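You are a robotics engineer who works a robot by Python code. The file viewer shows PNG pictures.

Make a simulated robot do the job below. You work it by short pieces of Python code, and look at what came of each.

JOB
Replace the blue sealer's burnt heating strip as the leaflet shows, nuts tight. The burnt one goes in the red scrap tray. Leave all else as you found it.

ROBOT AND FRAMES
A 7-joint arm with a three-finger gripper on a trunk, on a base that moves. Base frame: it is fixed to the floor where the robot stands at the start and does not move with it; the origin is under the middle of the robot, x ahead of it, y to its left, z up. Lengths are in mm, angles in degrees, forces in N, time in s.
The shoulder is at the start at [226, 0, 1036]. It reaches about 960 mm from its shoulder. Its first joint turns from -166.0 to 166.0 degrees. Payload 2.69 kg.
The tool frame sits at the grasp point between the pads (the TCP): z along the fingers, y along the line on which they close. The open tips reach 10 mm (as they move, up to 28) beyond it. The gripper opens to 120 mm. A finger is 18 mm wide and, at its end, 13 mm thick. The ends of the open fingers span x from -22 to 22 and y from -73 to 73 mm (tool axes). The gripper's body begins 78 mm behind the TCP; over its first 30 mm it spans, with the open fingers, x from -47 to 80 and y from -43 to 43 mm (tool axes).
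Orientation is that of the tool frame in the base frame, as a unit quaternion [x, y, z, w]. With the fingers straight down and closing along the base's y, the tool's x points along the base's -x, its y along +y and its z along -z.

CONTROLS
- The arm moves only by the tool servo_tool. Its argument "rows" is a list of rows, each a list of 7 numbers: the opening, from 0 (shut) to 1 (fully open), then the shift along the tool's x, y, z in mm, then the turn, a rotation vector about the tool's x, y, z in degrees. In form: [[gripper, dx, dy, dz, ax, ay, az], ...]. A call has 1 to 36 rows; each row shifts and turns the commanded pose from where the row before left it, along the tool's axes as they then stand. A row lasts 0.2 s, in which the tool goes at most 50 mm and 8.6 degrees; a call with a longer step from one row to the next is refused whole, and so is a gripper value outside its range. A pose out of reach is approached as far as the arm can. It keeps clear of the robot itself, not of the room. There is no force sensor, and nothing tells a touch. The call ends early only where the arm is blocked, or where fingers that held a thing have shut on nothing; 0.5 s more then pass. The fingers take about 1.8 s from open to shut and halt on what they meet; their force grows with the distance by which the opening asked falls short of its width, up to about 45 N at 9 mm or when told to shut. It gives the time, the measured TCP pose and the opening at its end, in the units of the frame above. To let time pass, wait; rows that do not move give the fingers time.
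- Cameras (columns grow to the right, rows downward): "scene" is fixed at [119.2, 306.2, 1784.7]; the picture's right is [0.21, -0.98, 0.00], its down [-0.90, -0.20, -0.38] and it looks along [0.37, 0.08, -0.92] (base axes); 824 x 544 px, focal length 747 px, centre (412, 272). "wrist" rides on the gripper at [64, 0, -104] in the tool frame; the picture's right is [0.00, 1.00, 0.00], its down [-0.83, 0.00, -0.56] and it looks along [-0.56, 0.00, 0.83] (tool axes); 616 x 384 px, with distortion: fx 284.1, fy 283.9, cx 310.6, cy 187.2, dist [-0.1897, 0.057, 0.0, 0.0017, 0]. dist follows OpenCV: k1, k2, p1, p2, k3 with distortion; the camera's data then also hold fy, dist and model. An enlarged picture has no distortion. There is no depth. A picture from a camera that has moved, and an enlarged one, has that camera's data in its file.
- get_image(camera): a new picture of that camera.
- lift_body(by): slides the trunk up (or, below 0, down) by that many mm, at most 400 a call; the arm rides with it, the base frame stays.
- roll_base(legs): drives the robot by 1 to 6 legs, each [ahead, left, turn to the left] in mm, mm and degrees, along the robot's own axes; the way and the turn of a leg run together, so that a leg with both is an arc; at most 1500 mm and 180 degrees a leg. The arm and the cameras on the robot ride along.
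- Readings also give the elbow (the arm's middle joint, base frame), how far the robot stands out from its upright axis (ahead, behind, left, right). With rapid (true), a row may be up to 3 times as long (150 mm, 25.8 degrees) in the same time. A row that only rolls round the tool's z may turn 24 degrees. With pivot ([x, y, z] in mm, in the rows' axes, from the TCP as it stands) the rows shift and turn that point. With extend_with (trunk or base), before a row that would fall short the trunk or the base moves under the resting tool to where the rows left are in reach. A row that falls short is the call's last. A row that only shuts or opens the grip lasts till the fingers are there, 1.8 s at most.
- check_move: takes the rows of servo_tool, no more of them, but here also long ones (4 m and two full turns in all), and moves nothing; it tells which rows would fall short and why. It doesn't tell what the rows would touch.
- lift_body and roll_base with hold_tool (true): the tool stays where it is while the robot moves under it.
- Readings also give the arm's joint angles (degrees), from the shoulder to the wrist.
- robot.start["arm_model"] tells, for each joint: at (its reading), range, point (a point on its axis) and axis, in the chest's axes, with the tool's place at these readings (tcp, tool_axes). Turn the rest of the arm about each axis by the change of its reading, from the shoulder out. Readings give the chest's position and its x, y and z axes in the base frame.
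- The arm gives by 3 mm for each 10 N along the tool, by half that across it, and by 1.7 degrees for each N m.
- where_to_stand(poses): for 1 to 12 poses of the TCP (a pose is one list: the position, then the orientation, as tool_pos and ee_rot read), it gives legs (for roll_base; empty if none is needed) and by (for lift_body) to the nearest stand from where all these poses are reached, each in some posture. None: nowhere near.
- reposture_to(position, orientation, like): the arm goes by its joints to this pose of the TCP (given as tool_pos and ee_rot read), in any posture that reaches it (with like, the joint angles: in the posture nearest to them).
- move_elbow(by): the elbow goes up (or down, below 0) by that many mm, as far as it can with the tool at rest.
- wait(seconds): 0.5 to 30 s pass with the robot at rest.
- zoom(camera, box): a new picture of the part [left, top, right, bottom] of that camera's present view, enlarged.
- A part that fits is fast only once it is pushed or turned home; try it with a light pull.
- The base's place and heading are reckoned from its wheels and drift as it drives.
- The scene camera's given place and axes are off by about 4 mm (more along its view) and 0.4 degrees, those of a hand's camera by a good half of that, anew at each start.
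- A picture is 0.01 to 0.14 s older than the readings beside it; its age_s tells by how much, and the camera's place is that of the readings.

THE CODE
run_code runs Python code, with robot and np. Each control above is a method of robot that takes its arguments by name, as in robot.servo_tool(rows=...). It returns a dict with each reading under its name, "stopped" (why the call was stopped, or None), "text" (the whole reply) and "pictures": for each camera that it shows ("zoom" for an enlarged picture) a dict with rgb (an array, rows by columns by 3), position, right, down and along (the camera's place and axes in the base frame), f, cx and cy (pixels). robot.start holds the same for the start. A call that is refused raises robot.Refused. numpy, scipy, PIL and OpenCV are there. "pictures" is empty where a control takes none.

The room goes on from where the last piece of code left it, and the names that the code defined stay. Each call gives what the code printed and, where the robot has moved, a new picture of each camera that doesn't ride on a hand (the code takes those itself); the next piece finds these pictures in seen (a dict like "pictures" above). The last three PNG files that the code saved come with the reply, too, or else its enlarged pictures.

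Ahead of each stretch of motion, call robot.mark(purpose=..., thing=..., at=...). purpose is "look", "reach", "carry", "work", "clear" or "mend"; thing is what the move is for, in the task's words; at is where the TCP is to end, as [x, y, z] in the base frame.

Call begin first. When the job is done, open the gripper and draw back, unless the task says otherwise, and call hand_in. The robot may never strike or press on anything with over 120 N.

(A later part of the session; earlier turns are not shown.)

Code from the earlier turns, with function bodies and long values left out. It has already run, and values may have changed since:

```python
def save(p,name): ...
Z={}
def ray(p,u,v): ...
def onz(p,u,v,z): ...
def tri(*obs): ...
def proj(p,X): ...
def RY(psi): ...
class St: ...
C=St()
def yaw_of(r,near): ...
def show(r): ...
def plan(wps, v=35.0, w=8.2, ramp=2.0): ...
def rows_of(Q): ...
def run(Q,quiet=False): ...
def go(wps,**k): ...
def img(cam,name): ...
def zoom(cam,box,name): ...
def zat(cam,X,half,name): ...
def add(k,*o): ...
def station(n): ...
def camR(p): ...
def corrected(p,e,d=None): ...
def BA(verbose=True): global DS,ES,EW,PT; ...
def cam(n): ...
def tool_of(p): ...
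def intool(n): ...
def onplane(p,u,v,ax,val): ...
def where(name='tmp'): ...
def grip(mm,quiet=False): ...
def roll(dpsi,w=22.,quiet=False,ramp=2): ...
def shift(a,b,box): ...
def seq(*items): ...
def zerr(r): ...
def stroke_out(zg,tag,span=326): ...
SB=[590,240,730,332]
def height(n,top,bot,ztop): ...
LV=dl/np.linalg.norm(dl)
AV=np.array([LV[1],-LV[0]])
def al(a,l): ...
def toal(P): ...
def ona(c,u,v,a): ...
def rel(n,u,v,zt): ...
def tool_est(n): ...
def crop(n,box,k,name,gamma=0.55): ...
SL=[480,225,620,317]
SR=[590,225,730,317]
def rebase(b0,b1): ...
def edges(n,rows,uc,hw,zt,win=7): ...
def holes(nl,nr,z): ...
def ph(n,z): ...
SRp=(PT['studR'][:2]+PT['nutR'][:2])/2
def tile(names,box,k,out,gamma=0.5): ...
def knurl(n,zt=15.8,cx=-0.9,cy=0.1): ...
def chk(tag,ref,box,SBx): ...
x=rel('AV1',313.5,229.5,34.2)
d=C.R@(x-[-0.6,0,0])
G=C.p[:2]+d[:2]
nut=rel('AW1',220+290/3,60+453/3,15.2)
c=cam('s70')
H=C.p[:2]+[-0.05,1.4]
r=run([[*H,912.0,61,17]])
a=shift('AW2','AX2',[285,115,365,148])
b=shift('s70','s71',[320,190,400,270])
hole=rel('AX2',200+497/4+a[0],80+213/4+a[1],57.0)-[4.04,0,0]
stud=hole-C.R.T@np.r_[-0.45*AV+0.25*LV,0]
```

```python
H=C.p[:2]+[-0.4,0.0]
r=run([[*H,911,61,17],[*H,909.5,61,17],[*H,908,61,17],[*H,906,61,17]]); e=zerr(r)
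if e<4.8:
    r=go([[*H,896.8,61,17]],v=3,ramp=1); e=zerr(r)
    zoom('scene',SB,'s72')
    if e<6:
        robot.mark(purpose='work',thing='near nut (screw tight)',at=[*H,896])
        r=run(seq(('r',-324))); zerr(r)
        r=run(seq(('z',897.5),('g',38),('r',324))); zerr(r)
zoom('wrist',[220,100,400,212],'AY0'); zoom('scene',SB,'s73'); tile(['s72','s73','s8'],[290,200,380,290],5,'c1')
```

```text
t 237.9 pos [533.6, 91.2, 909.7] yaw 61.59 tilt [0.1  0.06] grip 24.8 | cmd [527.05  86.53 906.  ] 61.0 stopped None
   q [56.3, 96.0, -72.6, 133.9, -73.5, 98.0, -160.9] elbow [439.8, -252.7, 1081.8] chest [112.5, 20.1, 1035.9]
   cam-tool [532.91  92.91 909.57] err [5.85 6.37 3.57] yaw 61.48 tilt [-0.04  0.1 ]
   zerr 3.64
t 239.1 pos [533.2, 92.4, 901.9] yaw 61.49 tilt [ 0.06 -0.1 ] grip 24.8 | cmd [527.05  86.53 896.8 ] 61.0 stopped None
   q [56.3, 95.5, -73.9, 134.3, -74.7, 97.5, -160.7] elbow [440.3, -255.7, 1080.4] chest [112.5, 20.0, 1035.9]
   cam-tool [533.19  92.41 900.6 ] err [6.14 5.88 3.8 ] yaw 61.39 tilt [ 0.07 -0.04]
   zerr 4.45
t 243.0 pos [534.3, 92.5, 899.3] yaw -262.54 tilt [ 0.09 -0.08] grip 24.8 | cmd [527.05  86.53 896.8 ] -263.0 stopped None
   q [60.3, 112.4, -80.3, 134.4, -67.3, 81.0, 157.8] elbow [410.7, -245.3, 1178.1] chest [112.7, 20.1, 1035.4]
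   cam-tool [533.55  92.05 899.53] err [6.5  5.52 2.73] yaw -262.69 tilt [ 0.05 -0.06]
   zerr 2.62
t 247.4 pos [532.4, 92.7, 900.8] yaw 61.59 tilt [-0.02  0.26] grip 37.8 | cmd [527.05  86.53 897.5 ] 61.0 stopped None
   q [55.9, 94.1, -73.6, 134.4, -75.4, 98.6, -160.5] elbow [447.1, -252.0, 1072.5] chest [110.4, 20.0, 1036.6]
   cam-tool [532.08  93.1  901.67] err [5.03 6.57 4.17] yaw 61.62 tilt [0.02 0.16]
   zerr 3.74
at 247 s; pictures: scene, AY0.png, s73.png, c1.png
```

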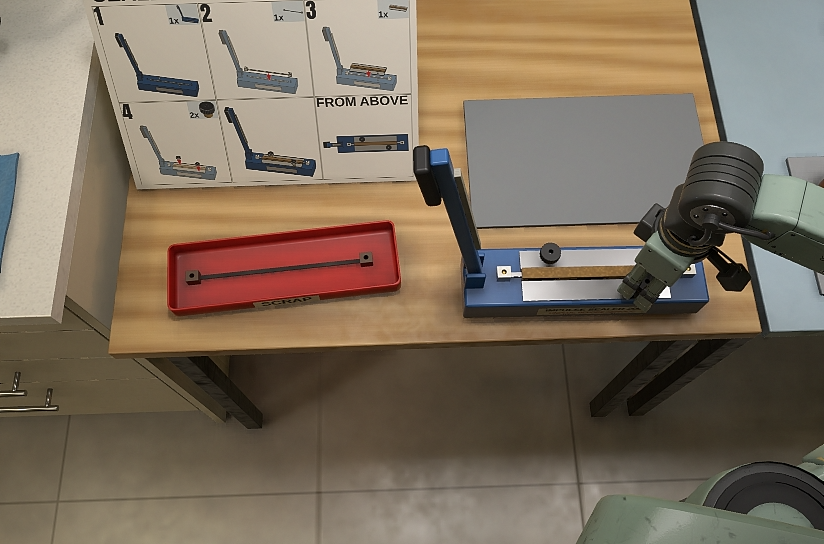

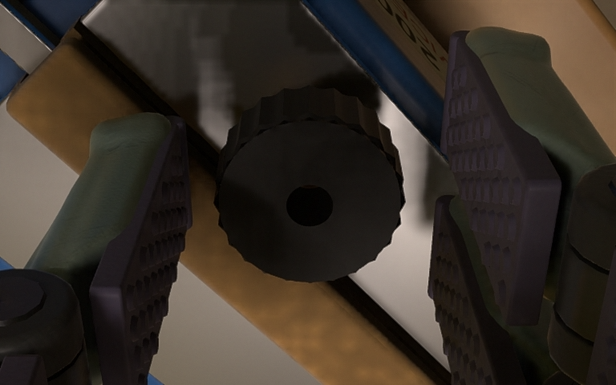

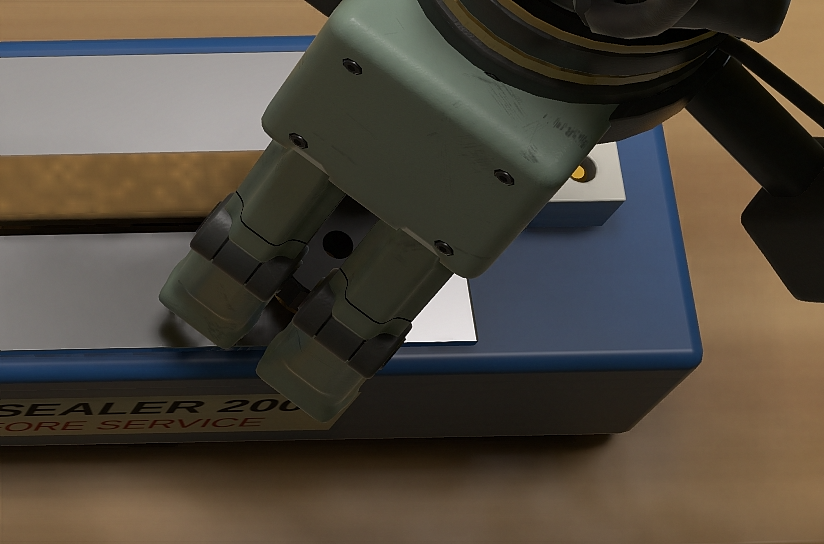

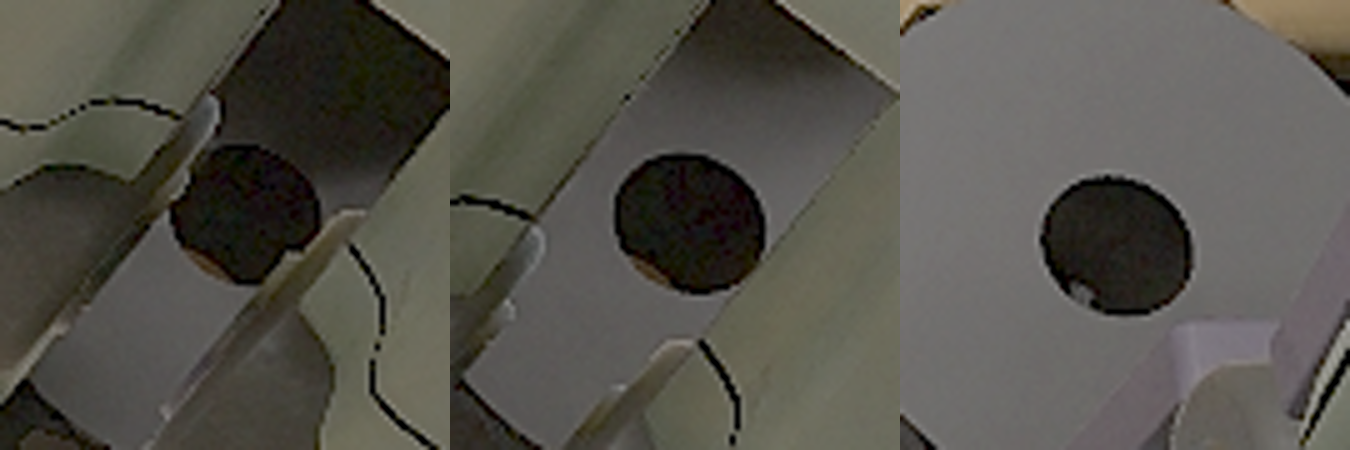

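```python
H=C.p[:2]+[0.2,-0.6]; zg=896.6; ok=True
for i in range(3):
    pre=[('go',[[*H,zg,C.psi,38]])] if i==0 else []
    r=run(seq(*pre,('g',17),('z',zg-0.9),('r',-324)))
    zg-=0.9
    if r['stopped'] or abs(yaw_of(r,C.psi)-C.psi-0.4)>0.8: ok=False; break
    r=run(seq(('g',38),('r',324)),True); zoom('scene',SB,'s_c%d'%i); print(shift('s73','s_c%d'%i,[322,228,354,262]))
    if r['stopped']: ok=False; break
zoom('wrist',[220,100,400,212],'AZ0'); print('target',shift('s73','s8',[322,228,354,262]))
```

```text
t 252.2 pos [533.7, 90.6, 899.5] yaw -262.46 tilt [0.08 0.09] grip 25.2 | cmd [527.25  85.93 895.7 ] -263.0 stopped None
   q [59.9, 110.3, -79.8, 134.5, -68.7, 82.8, 158.5] elbow [415.0, -247.9, 1164.6] chest [112.3, 18.6, 1035.3]
[-1.17  1.41  0.95]
t 260.9 pos [534.3, 92.5, 898.2] yaw -262.54 tilt [-0.07 -0.25] grip 25.4 | cmd [527.25  85.93 894.8 ] -263.0 stopped None
   q [60.0, 112.4, -80.7, 134.3, -67.6, 81.0, 157.7] elbow [411.4, -245.5, 1178.7] chest [111.5, 19.2, 1035.3]
[-2.18  2.98  0.96]
t 269.8 pos [534.2, 91.9, 897.2] yaw -262.46 tilt [ 0.09 -0.08] grip 25.1 | cmd [527.25  85.93 893.9 ] -263.0 stopped None
   q [59.6, 109.8, -80.0, 134.5, -69.0, 83.2, 158.7] elbow [420.1, -249.7, 1162.0] chest [111.1, 19.7, 1037.3]
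[-3.47  4.33  0.88]
target [-4.42  4.8   0.92]
at 274 s; pictures: scene, s_c1.png, s_c2.png, AZ0.png
```

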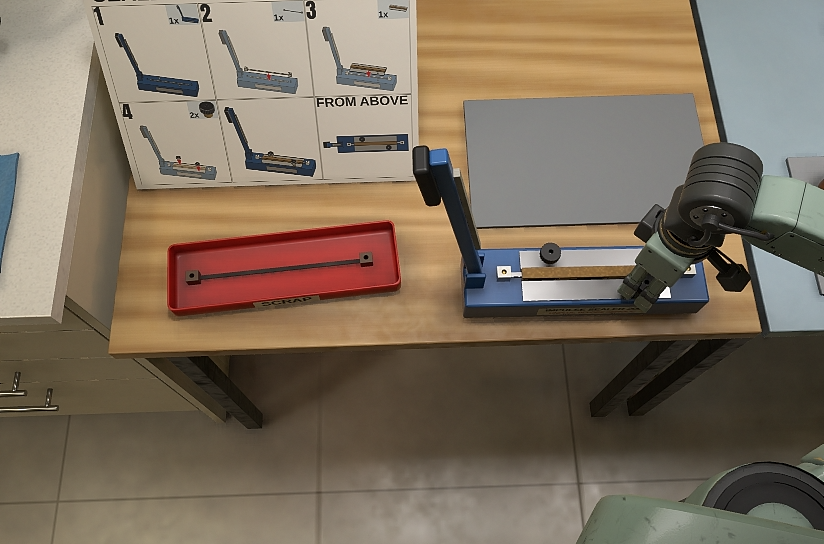

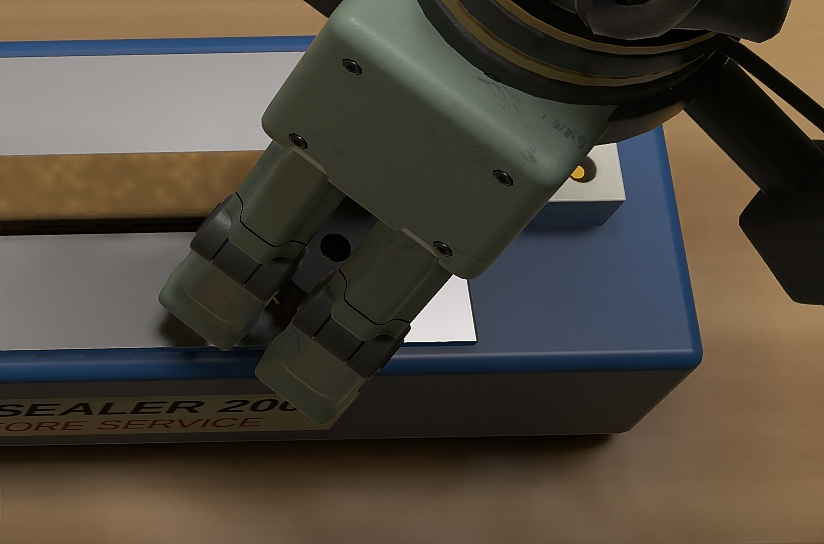

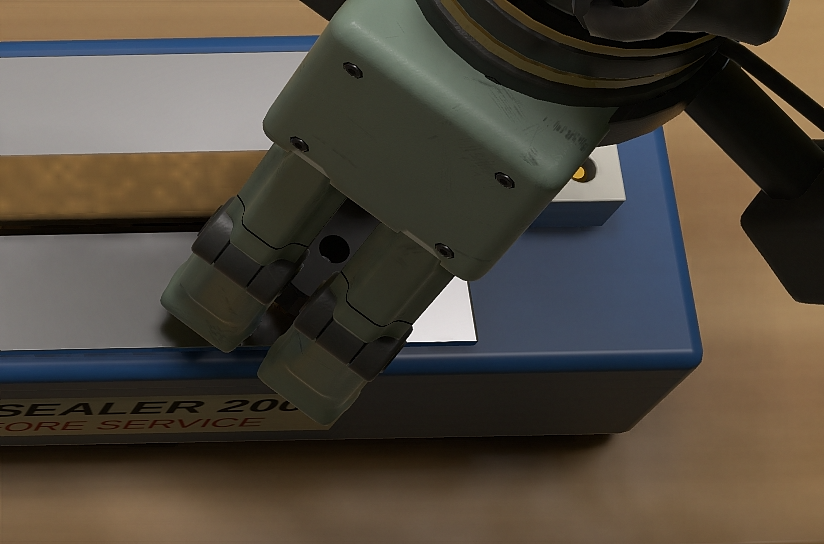

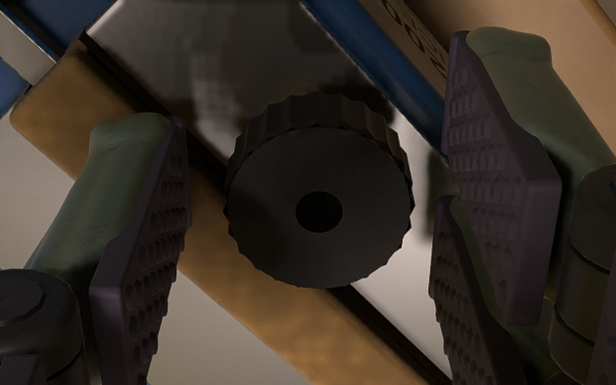

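```python
BX=[600,320,730,440]
run(seq(('g',15)),True); y,k0,s=chk('BA0','s69',BX,SB)
run(seq(('r',-165,16)),True); y,k,s=chk('BA1','s69',BX,SB)
if np.hypot(*s[:2])<1:
    run(seq(('r',-18,7)),True); y,k,s=chk('BA2','s69',BX,SB)
    if np.hypot(*s[:2])<1:
        run(seq(('r',-10,7)),True); y,k,s=chk('BA3','s69',BX,SB)
        tile(['BA0','BA1','BA2','BA3'],[215,80,425,305],1.6,'c1')
```

```text
psi 61.0 lag 0.59 0.53 knurl (np.float64(-5.22), np.float64(0.111)) sealer [-1.96 -9.66  0.79] grip 24.6 z 897.0 None
psi -104.0 lag 0.93 0.95 knurl (np.float64(-1.47), np.float64(0.148)) sealer [-1.86 -9.47  0.79] grip 24.6 z 896.4 None
at 278 s; pictures: scene, BA0.png, BA1.png, s_chk.png
```

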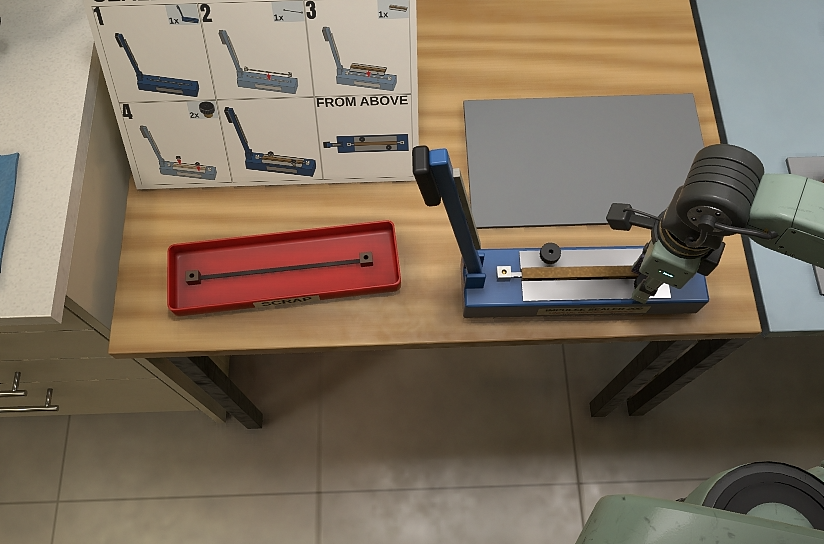

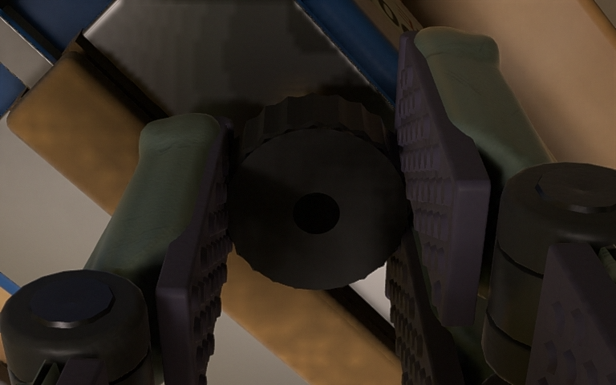

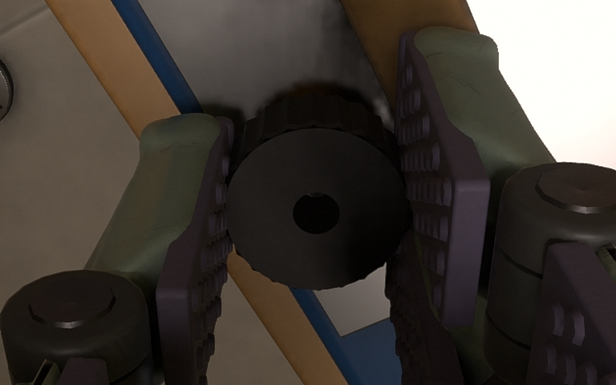

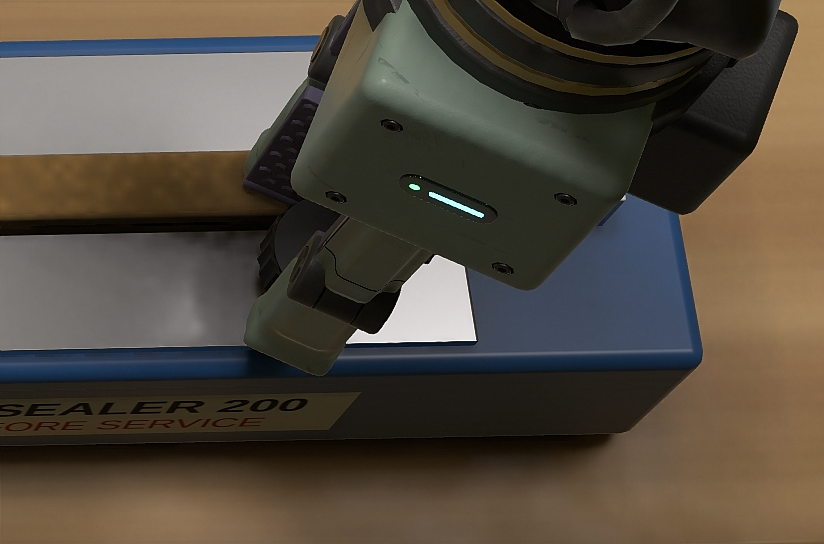

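```python
print(shift('s11','s_chk',BX),shift('s_c2','s_chk',BX))
run(seq(('r',-18,7)),True); y,k,s=chk('BA2','s_c2',BX,SB)
if np.hypot(*s[:2])<1:
    run(seq(('r',-10,7)),True); y,k,s=chk('BA3','s_c2',BX,SB)
    tile(['BA0','BA1','BA2','BA3'],[215,80,425,305],1.8,'c1')
```

```text
[0.35 1.01 1.  ] [-0.  0.  1.]
psi -122.0 lag 1.23 1.19 knurl (np.float64(-6.37), np.float64(0.077)) sealer [0. 0. 1.] grip 25.0 z 896.4 None
psi -132.0 lag 1.03 0.94 knurl (np.float64(-1.62), np.float64(0.063)) sealer [0.01 0.   1.  ] grip 24.7 z 896.5 None
at 280 s; pictures: scene, BA3.png, s_chk.png, c1.png
```

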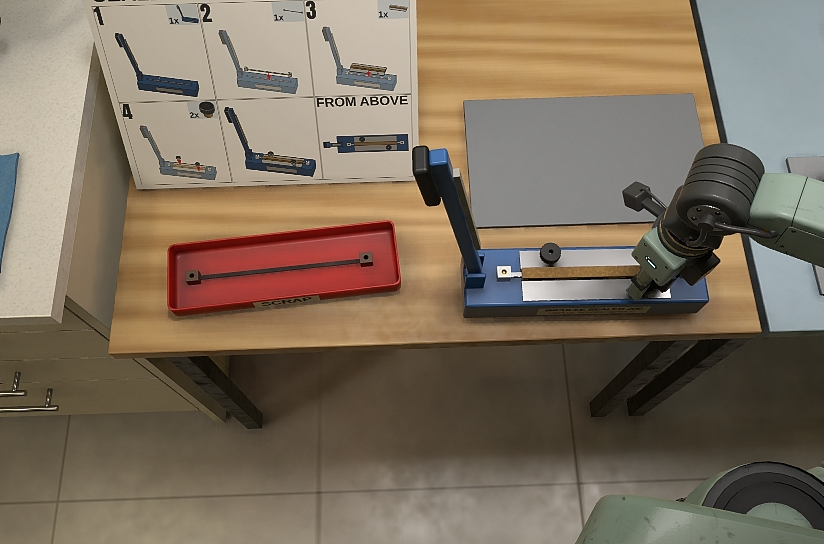

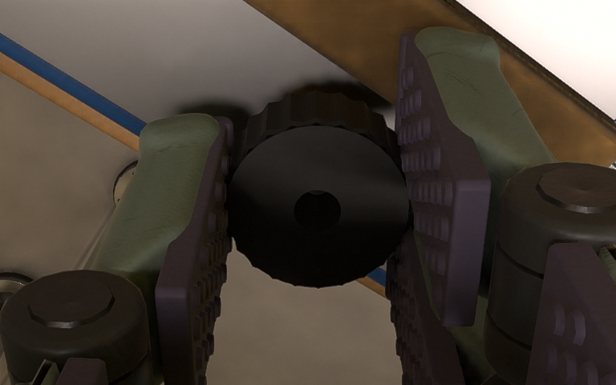

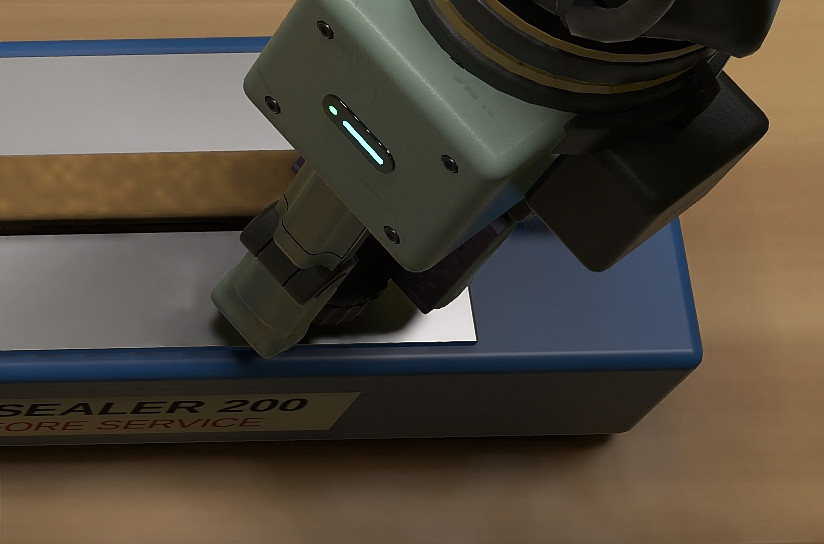

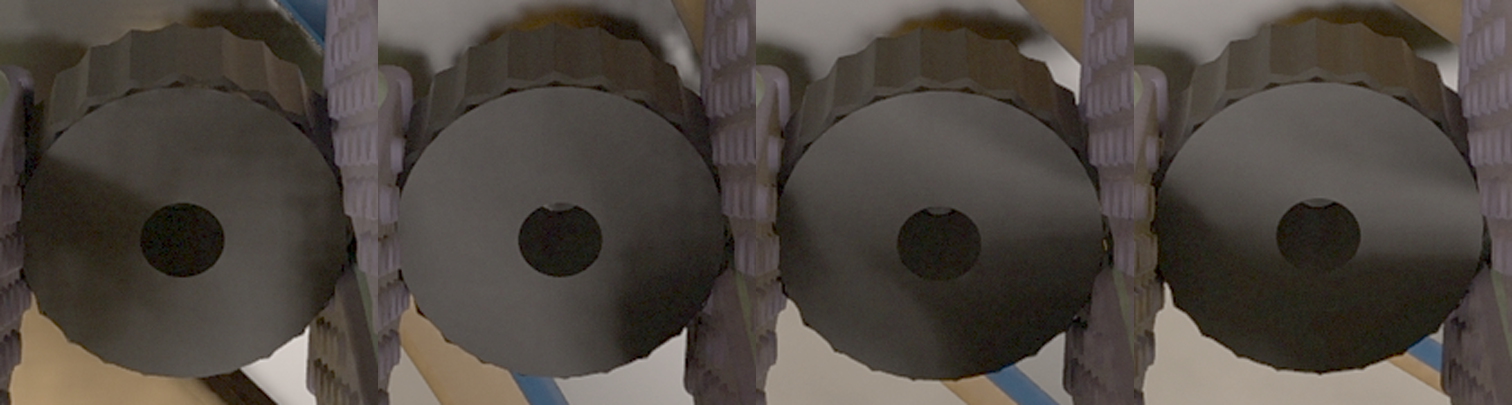

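```python
robot.mark(purpose='clear',thing='near nut',at=[505,15,1020])
run(seq(('g',42)),True)
r=go([[*H,925,C.psi,50],[520,58,980,C.psi,95],[505,15,1020,C.psi,120]],v=28)
zoom('scene',[440,200,730,340],'f1'); zoom('scene',SR,'f2'); zoom('scene',SL,'f3')
print('near nut',shift('s6','f2',[312,318,355,360]),'far nut',shift('s5','f3',[395,135,440,180]))
Z['fin']=robot.get_image(camera='scene')['pictures']['scene']
print('lever',shift('s0','fin',[412,140,456,200]),'tray',shift('s0','fin',[250,293,325,315]),'leaflet',shift('s0','fin',[130,100,300,190]))
```

```text
t 282.3 pos [511.3, 21.3, 1025.1] yaw -131.59 tilt [-0.1  -0.05] grip 116.9 | cmd [ 505.   15. 1020.] -132.0 stopped None
   q [71.5, 107.2, -57.0, 128.8, -55.1, 102.8, 18.9] elbow [355.7, -288.2, 1159.4] chest [112.4, 20.7, 1035.7]
near nut [0.29 0.26 0.91] far nut [0.58 0.14 0.97]
lever [-5.19  0.65  0.94] tray [-0.    0.02  1.  ] leaflet [0.01 0.01 1.  ]
at 282 s; pictures: scene, f1.png, f2.png, f3.png
```

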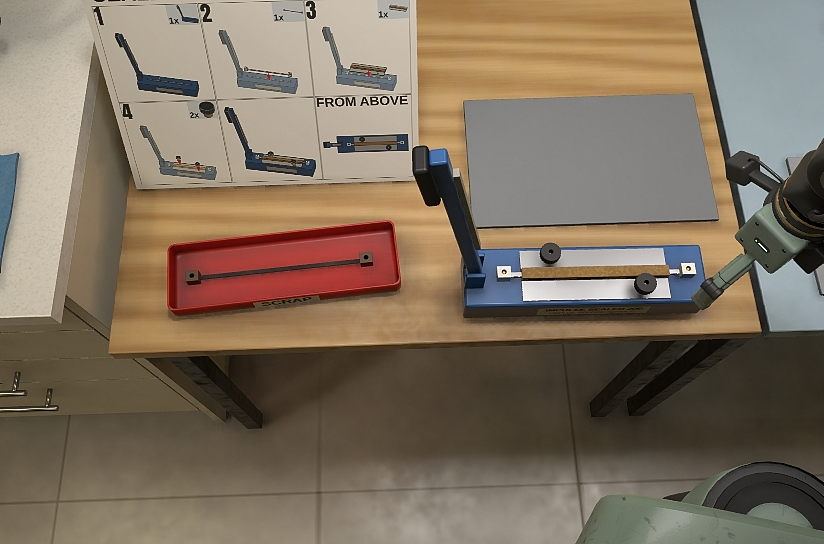

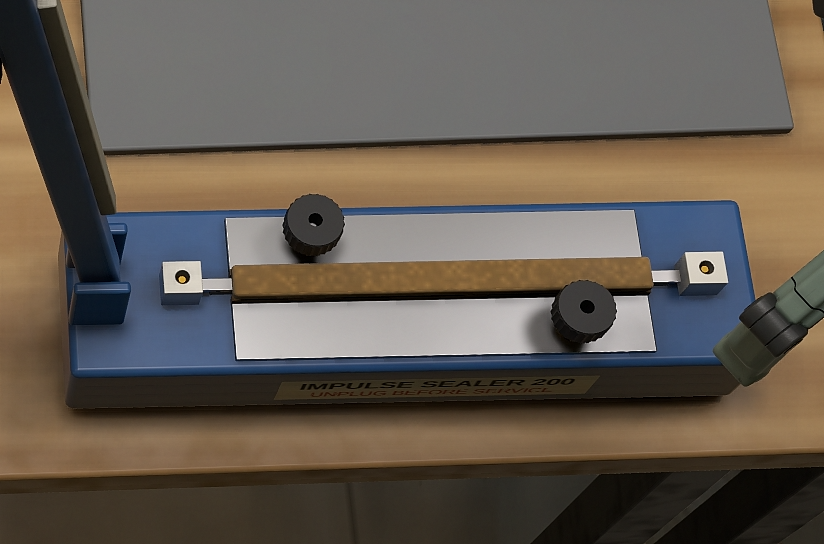

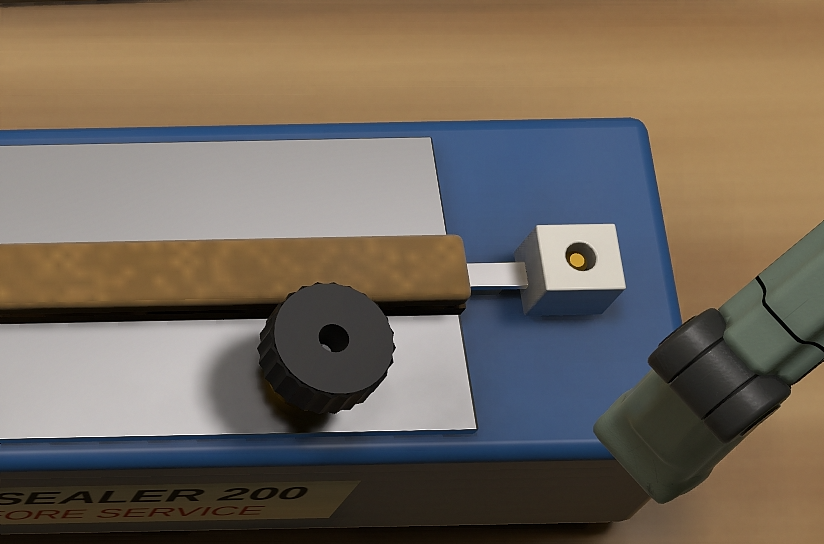

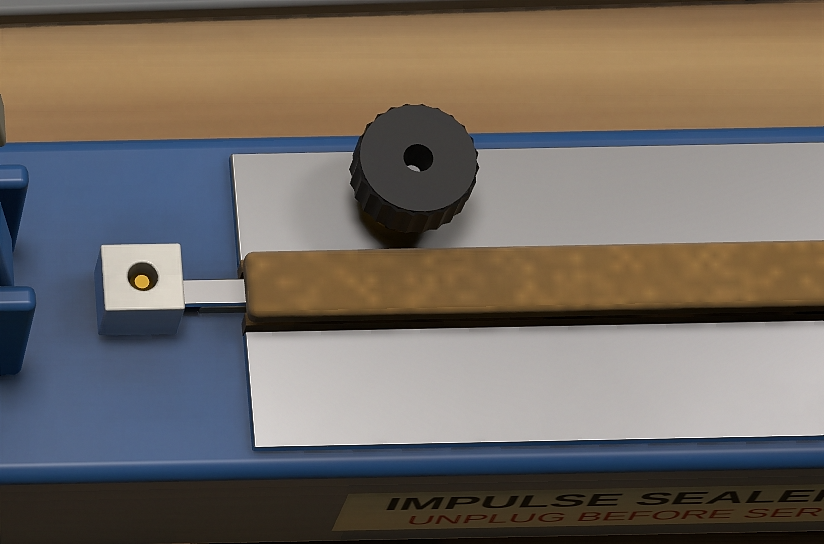

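Request:
hand_in()

```text
Handed in.
```

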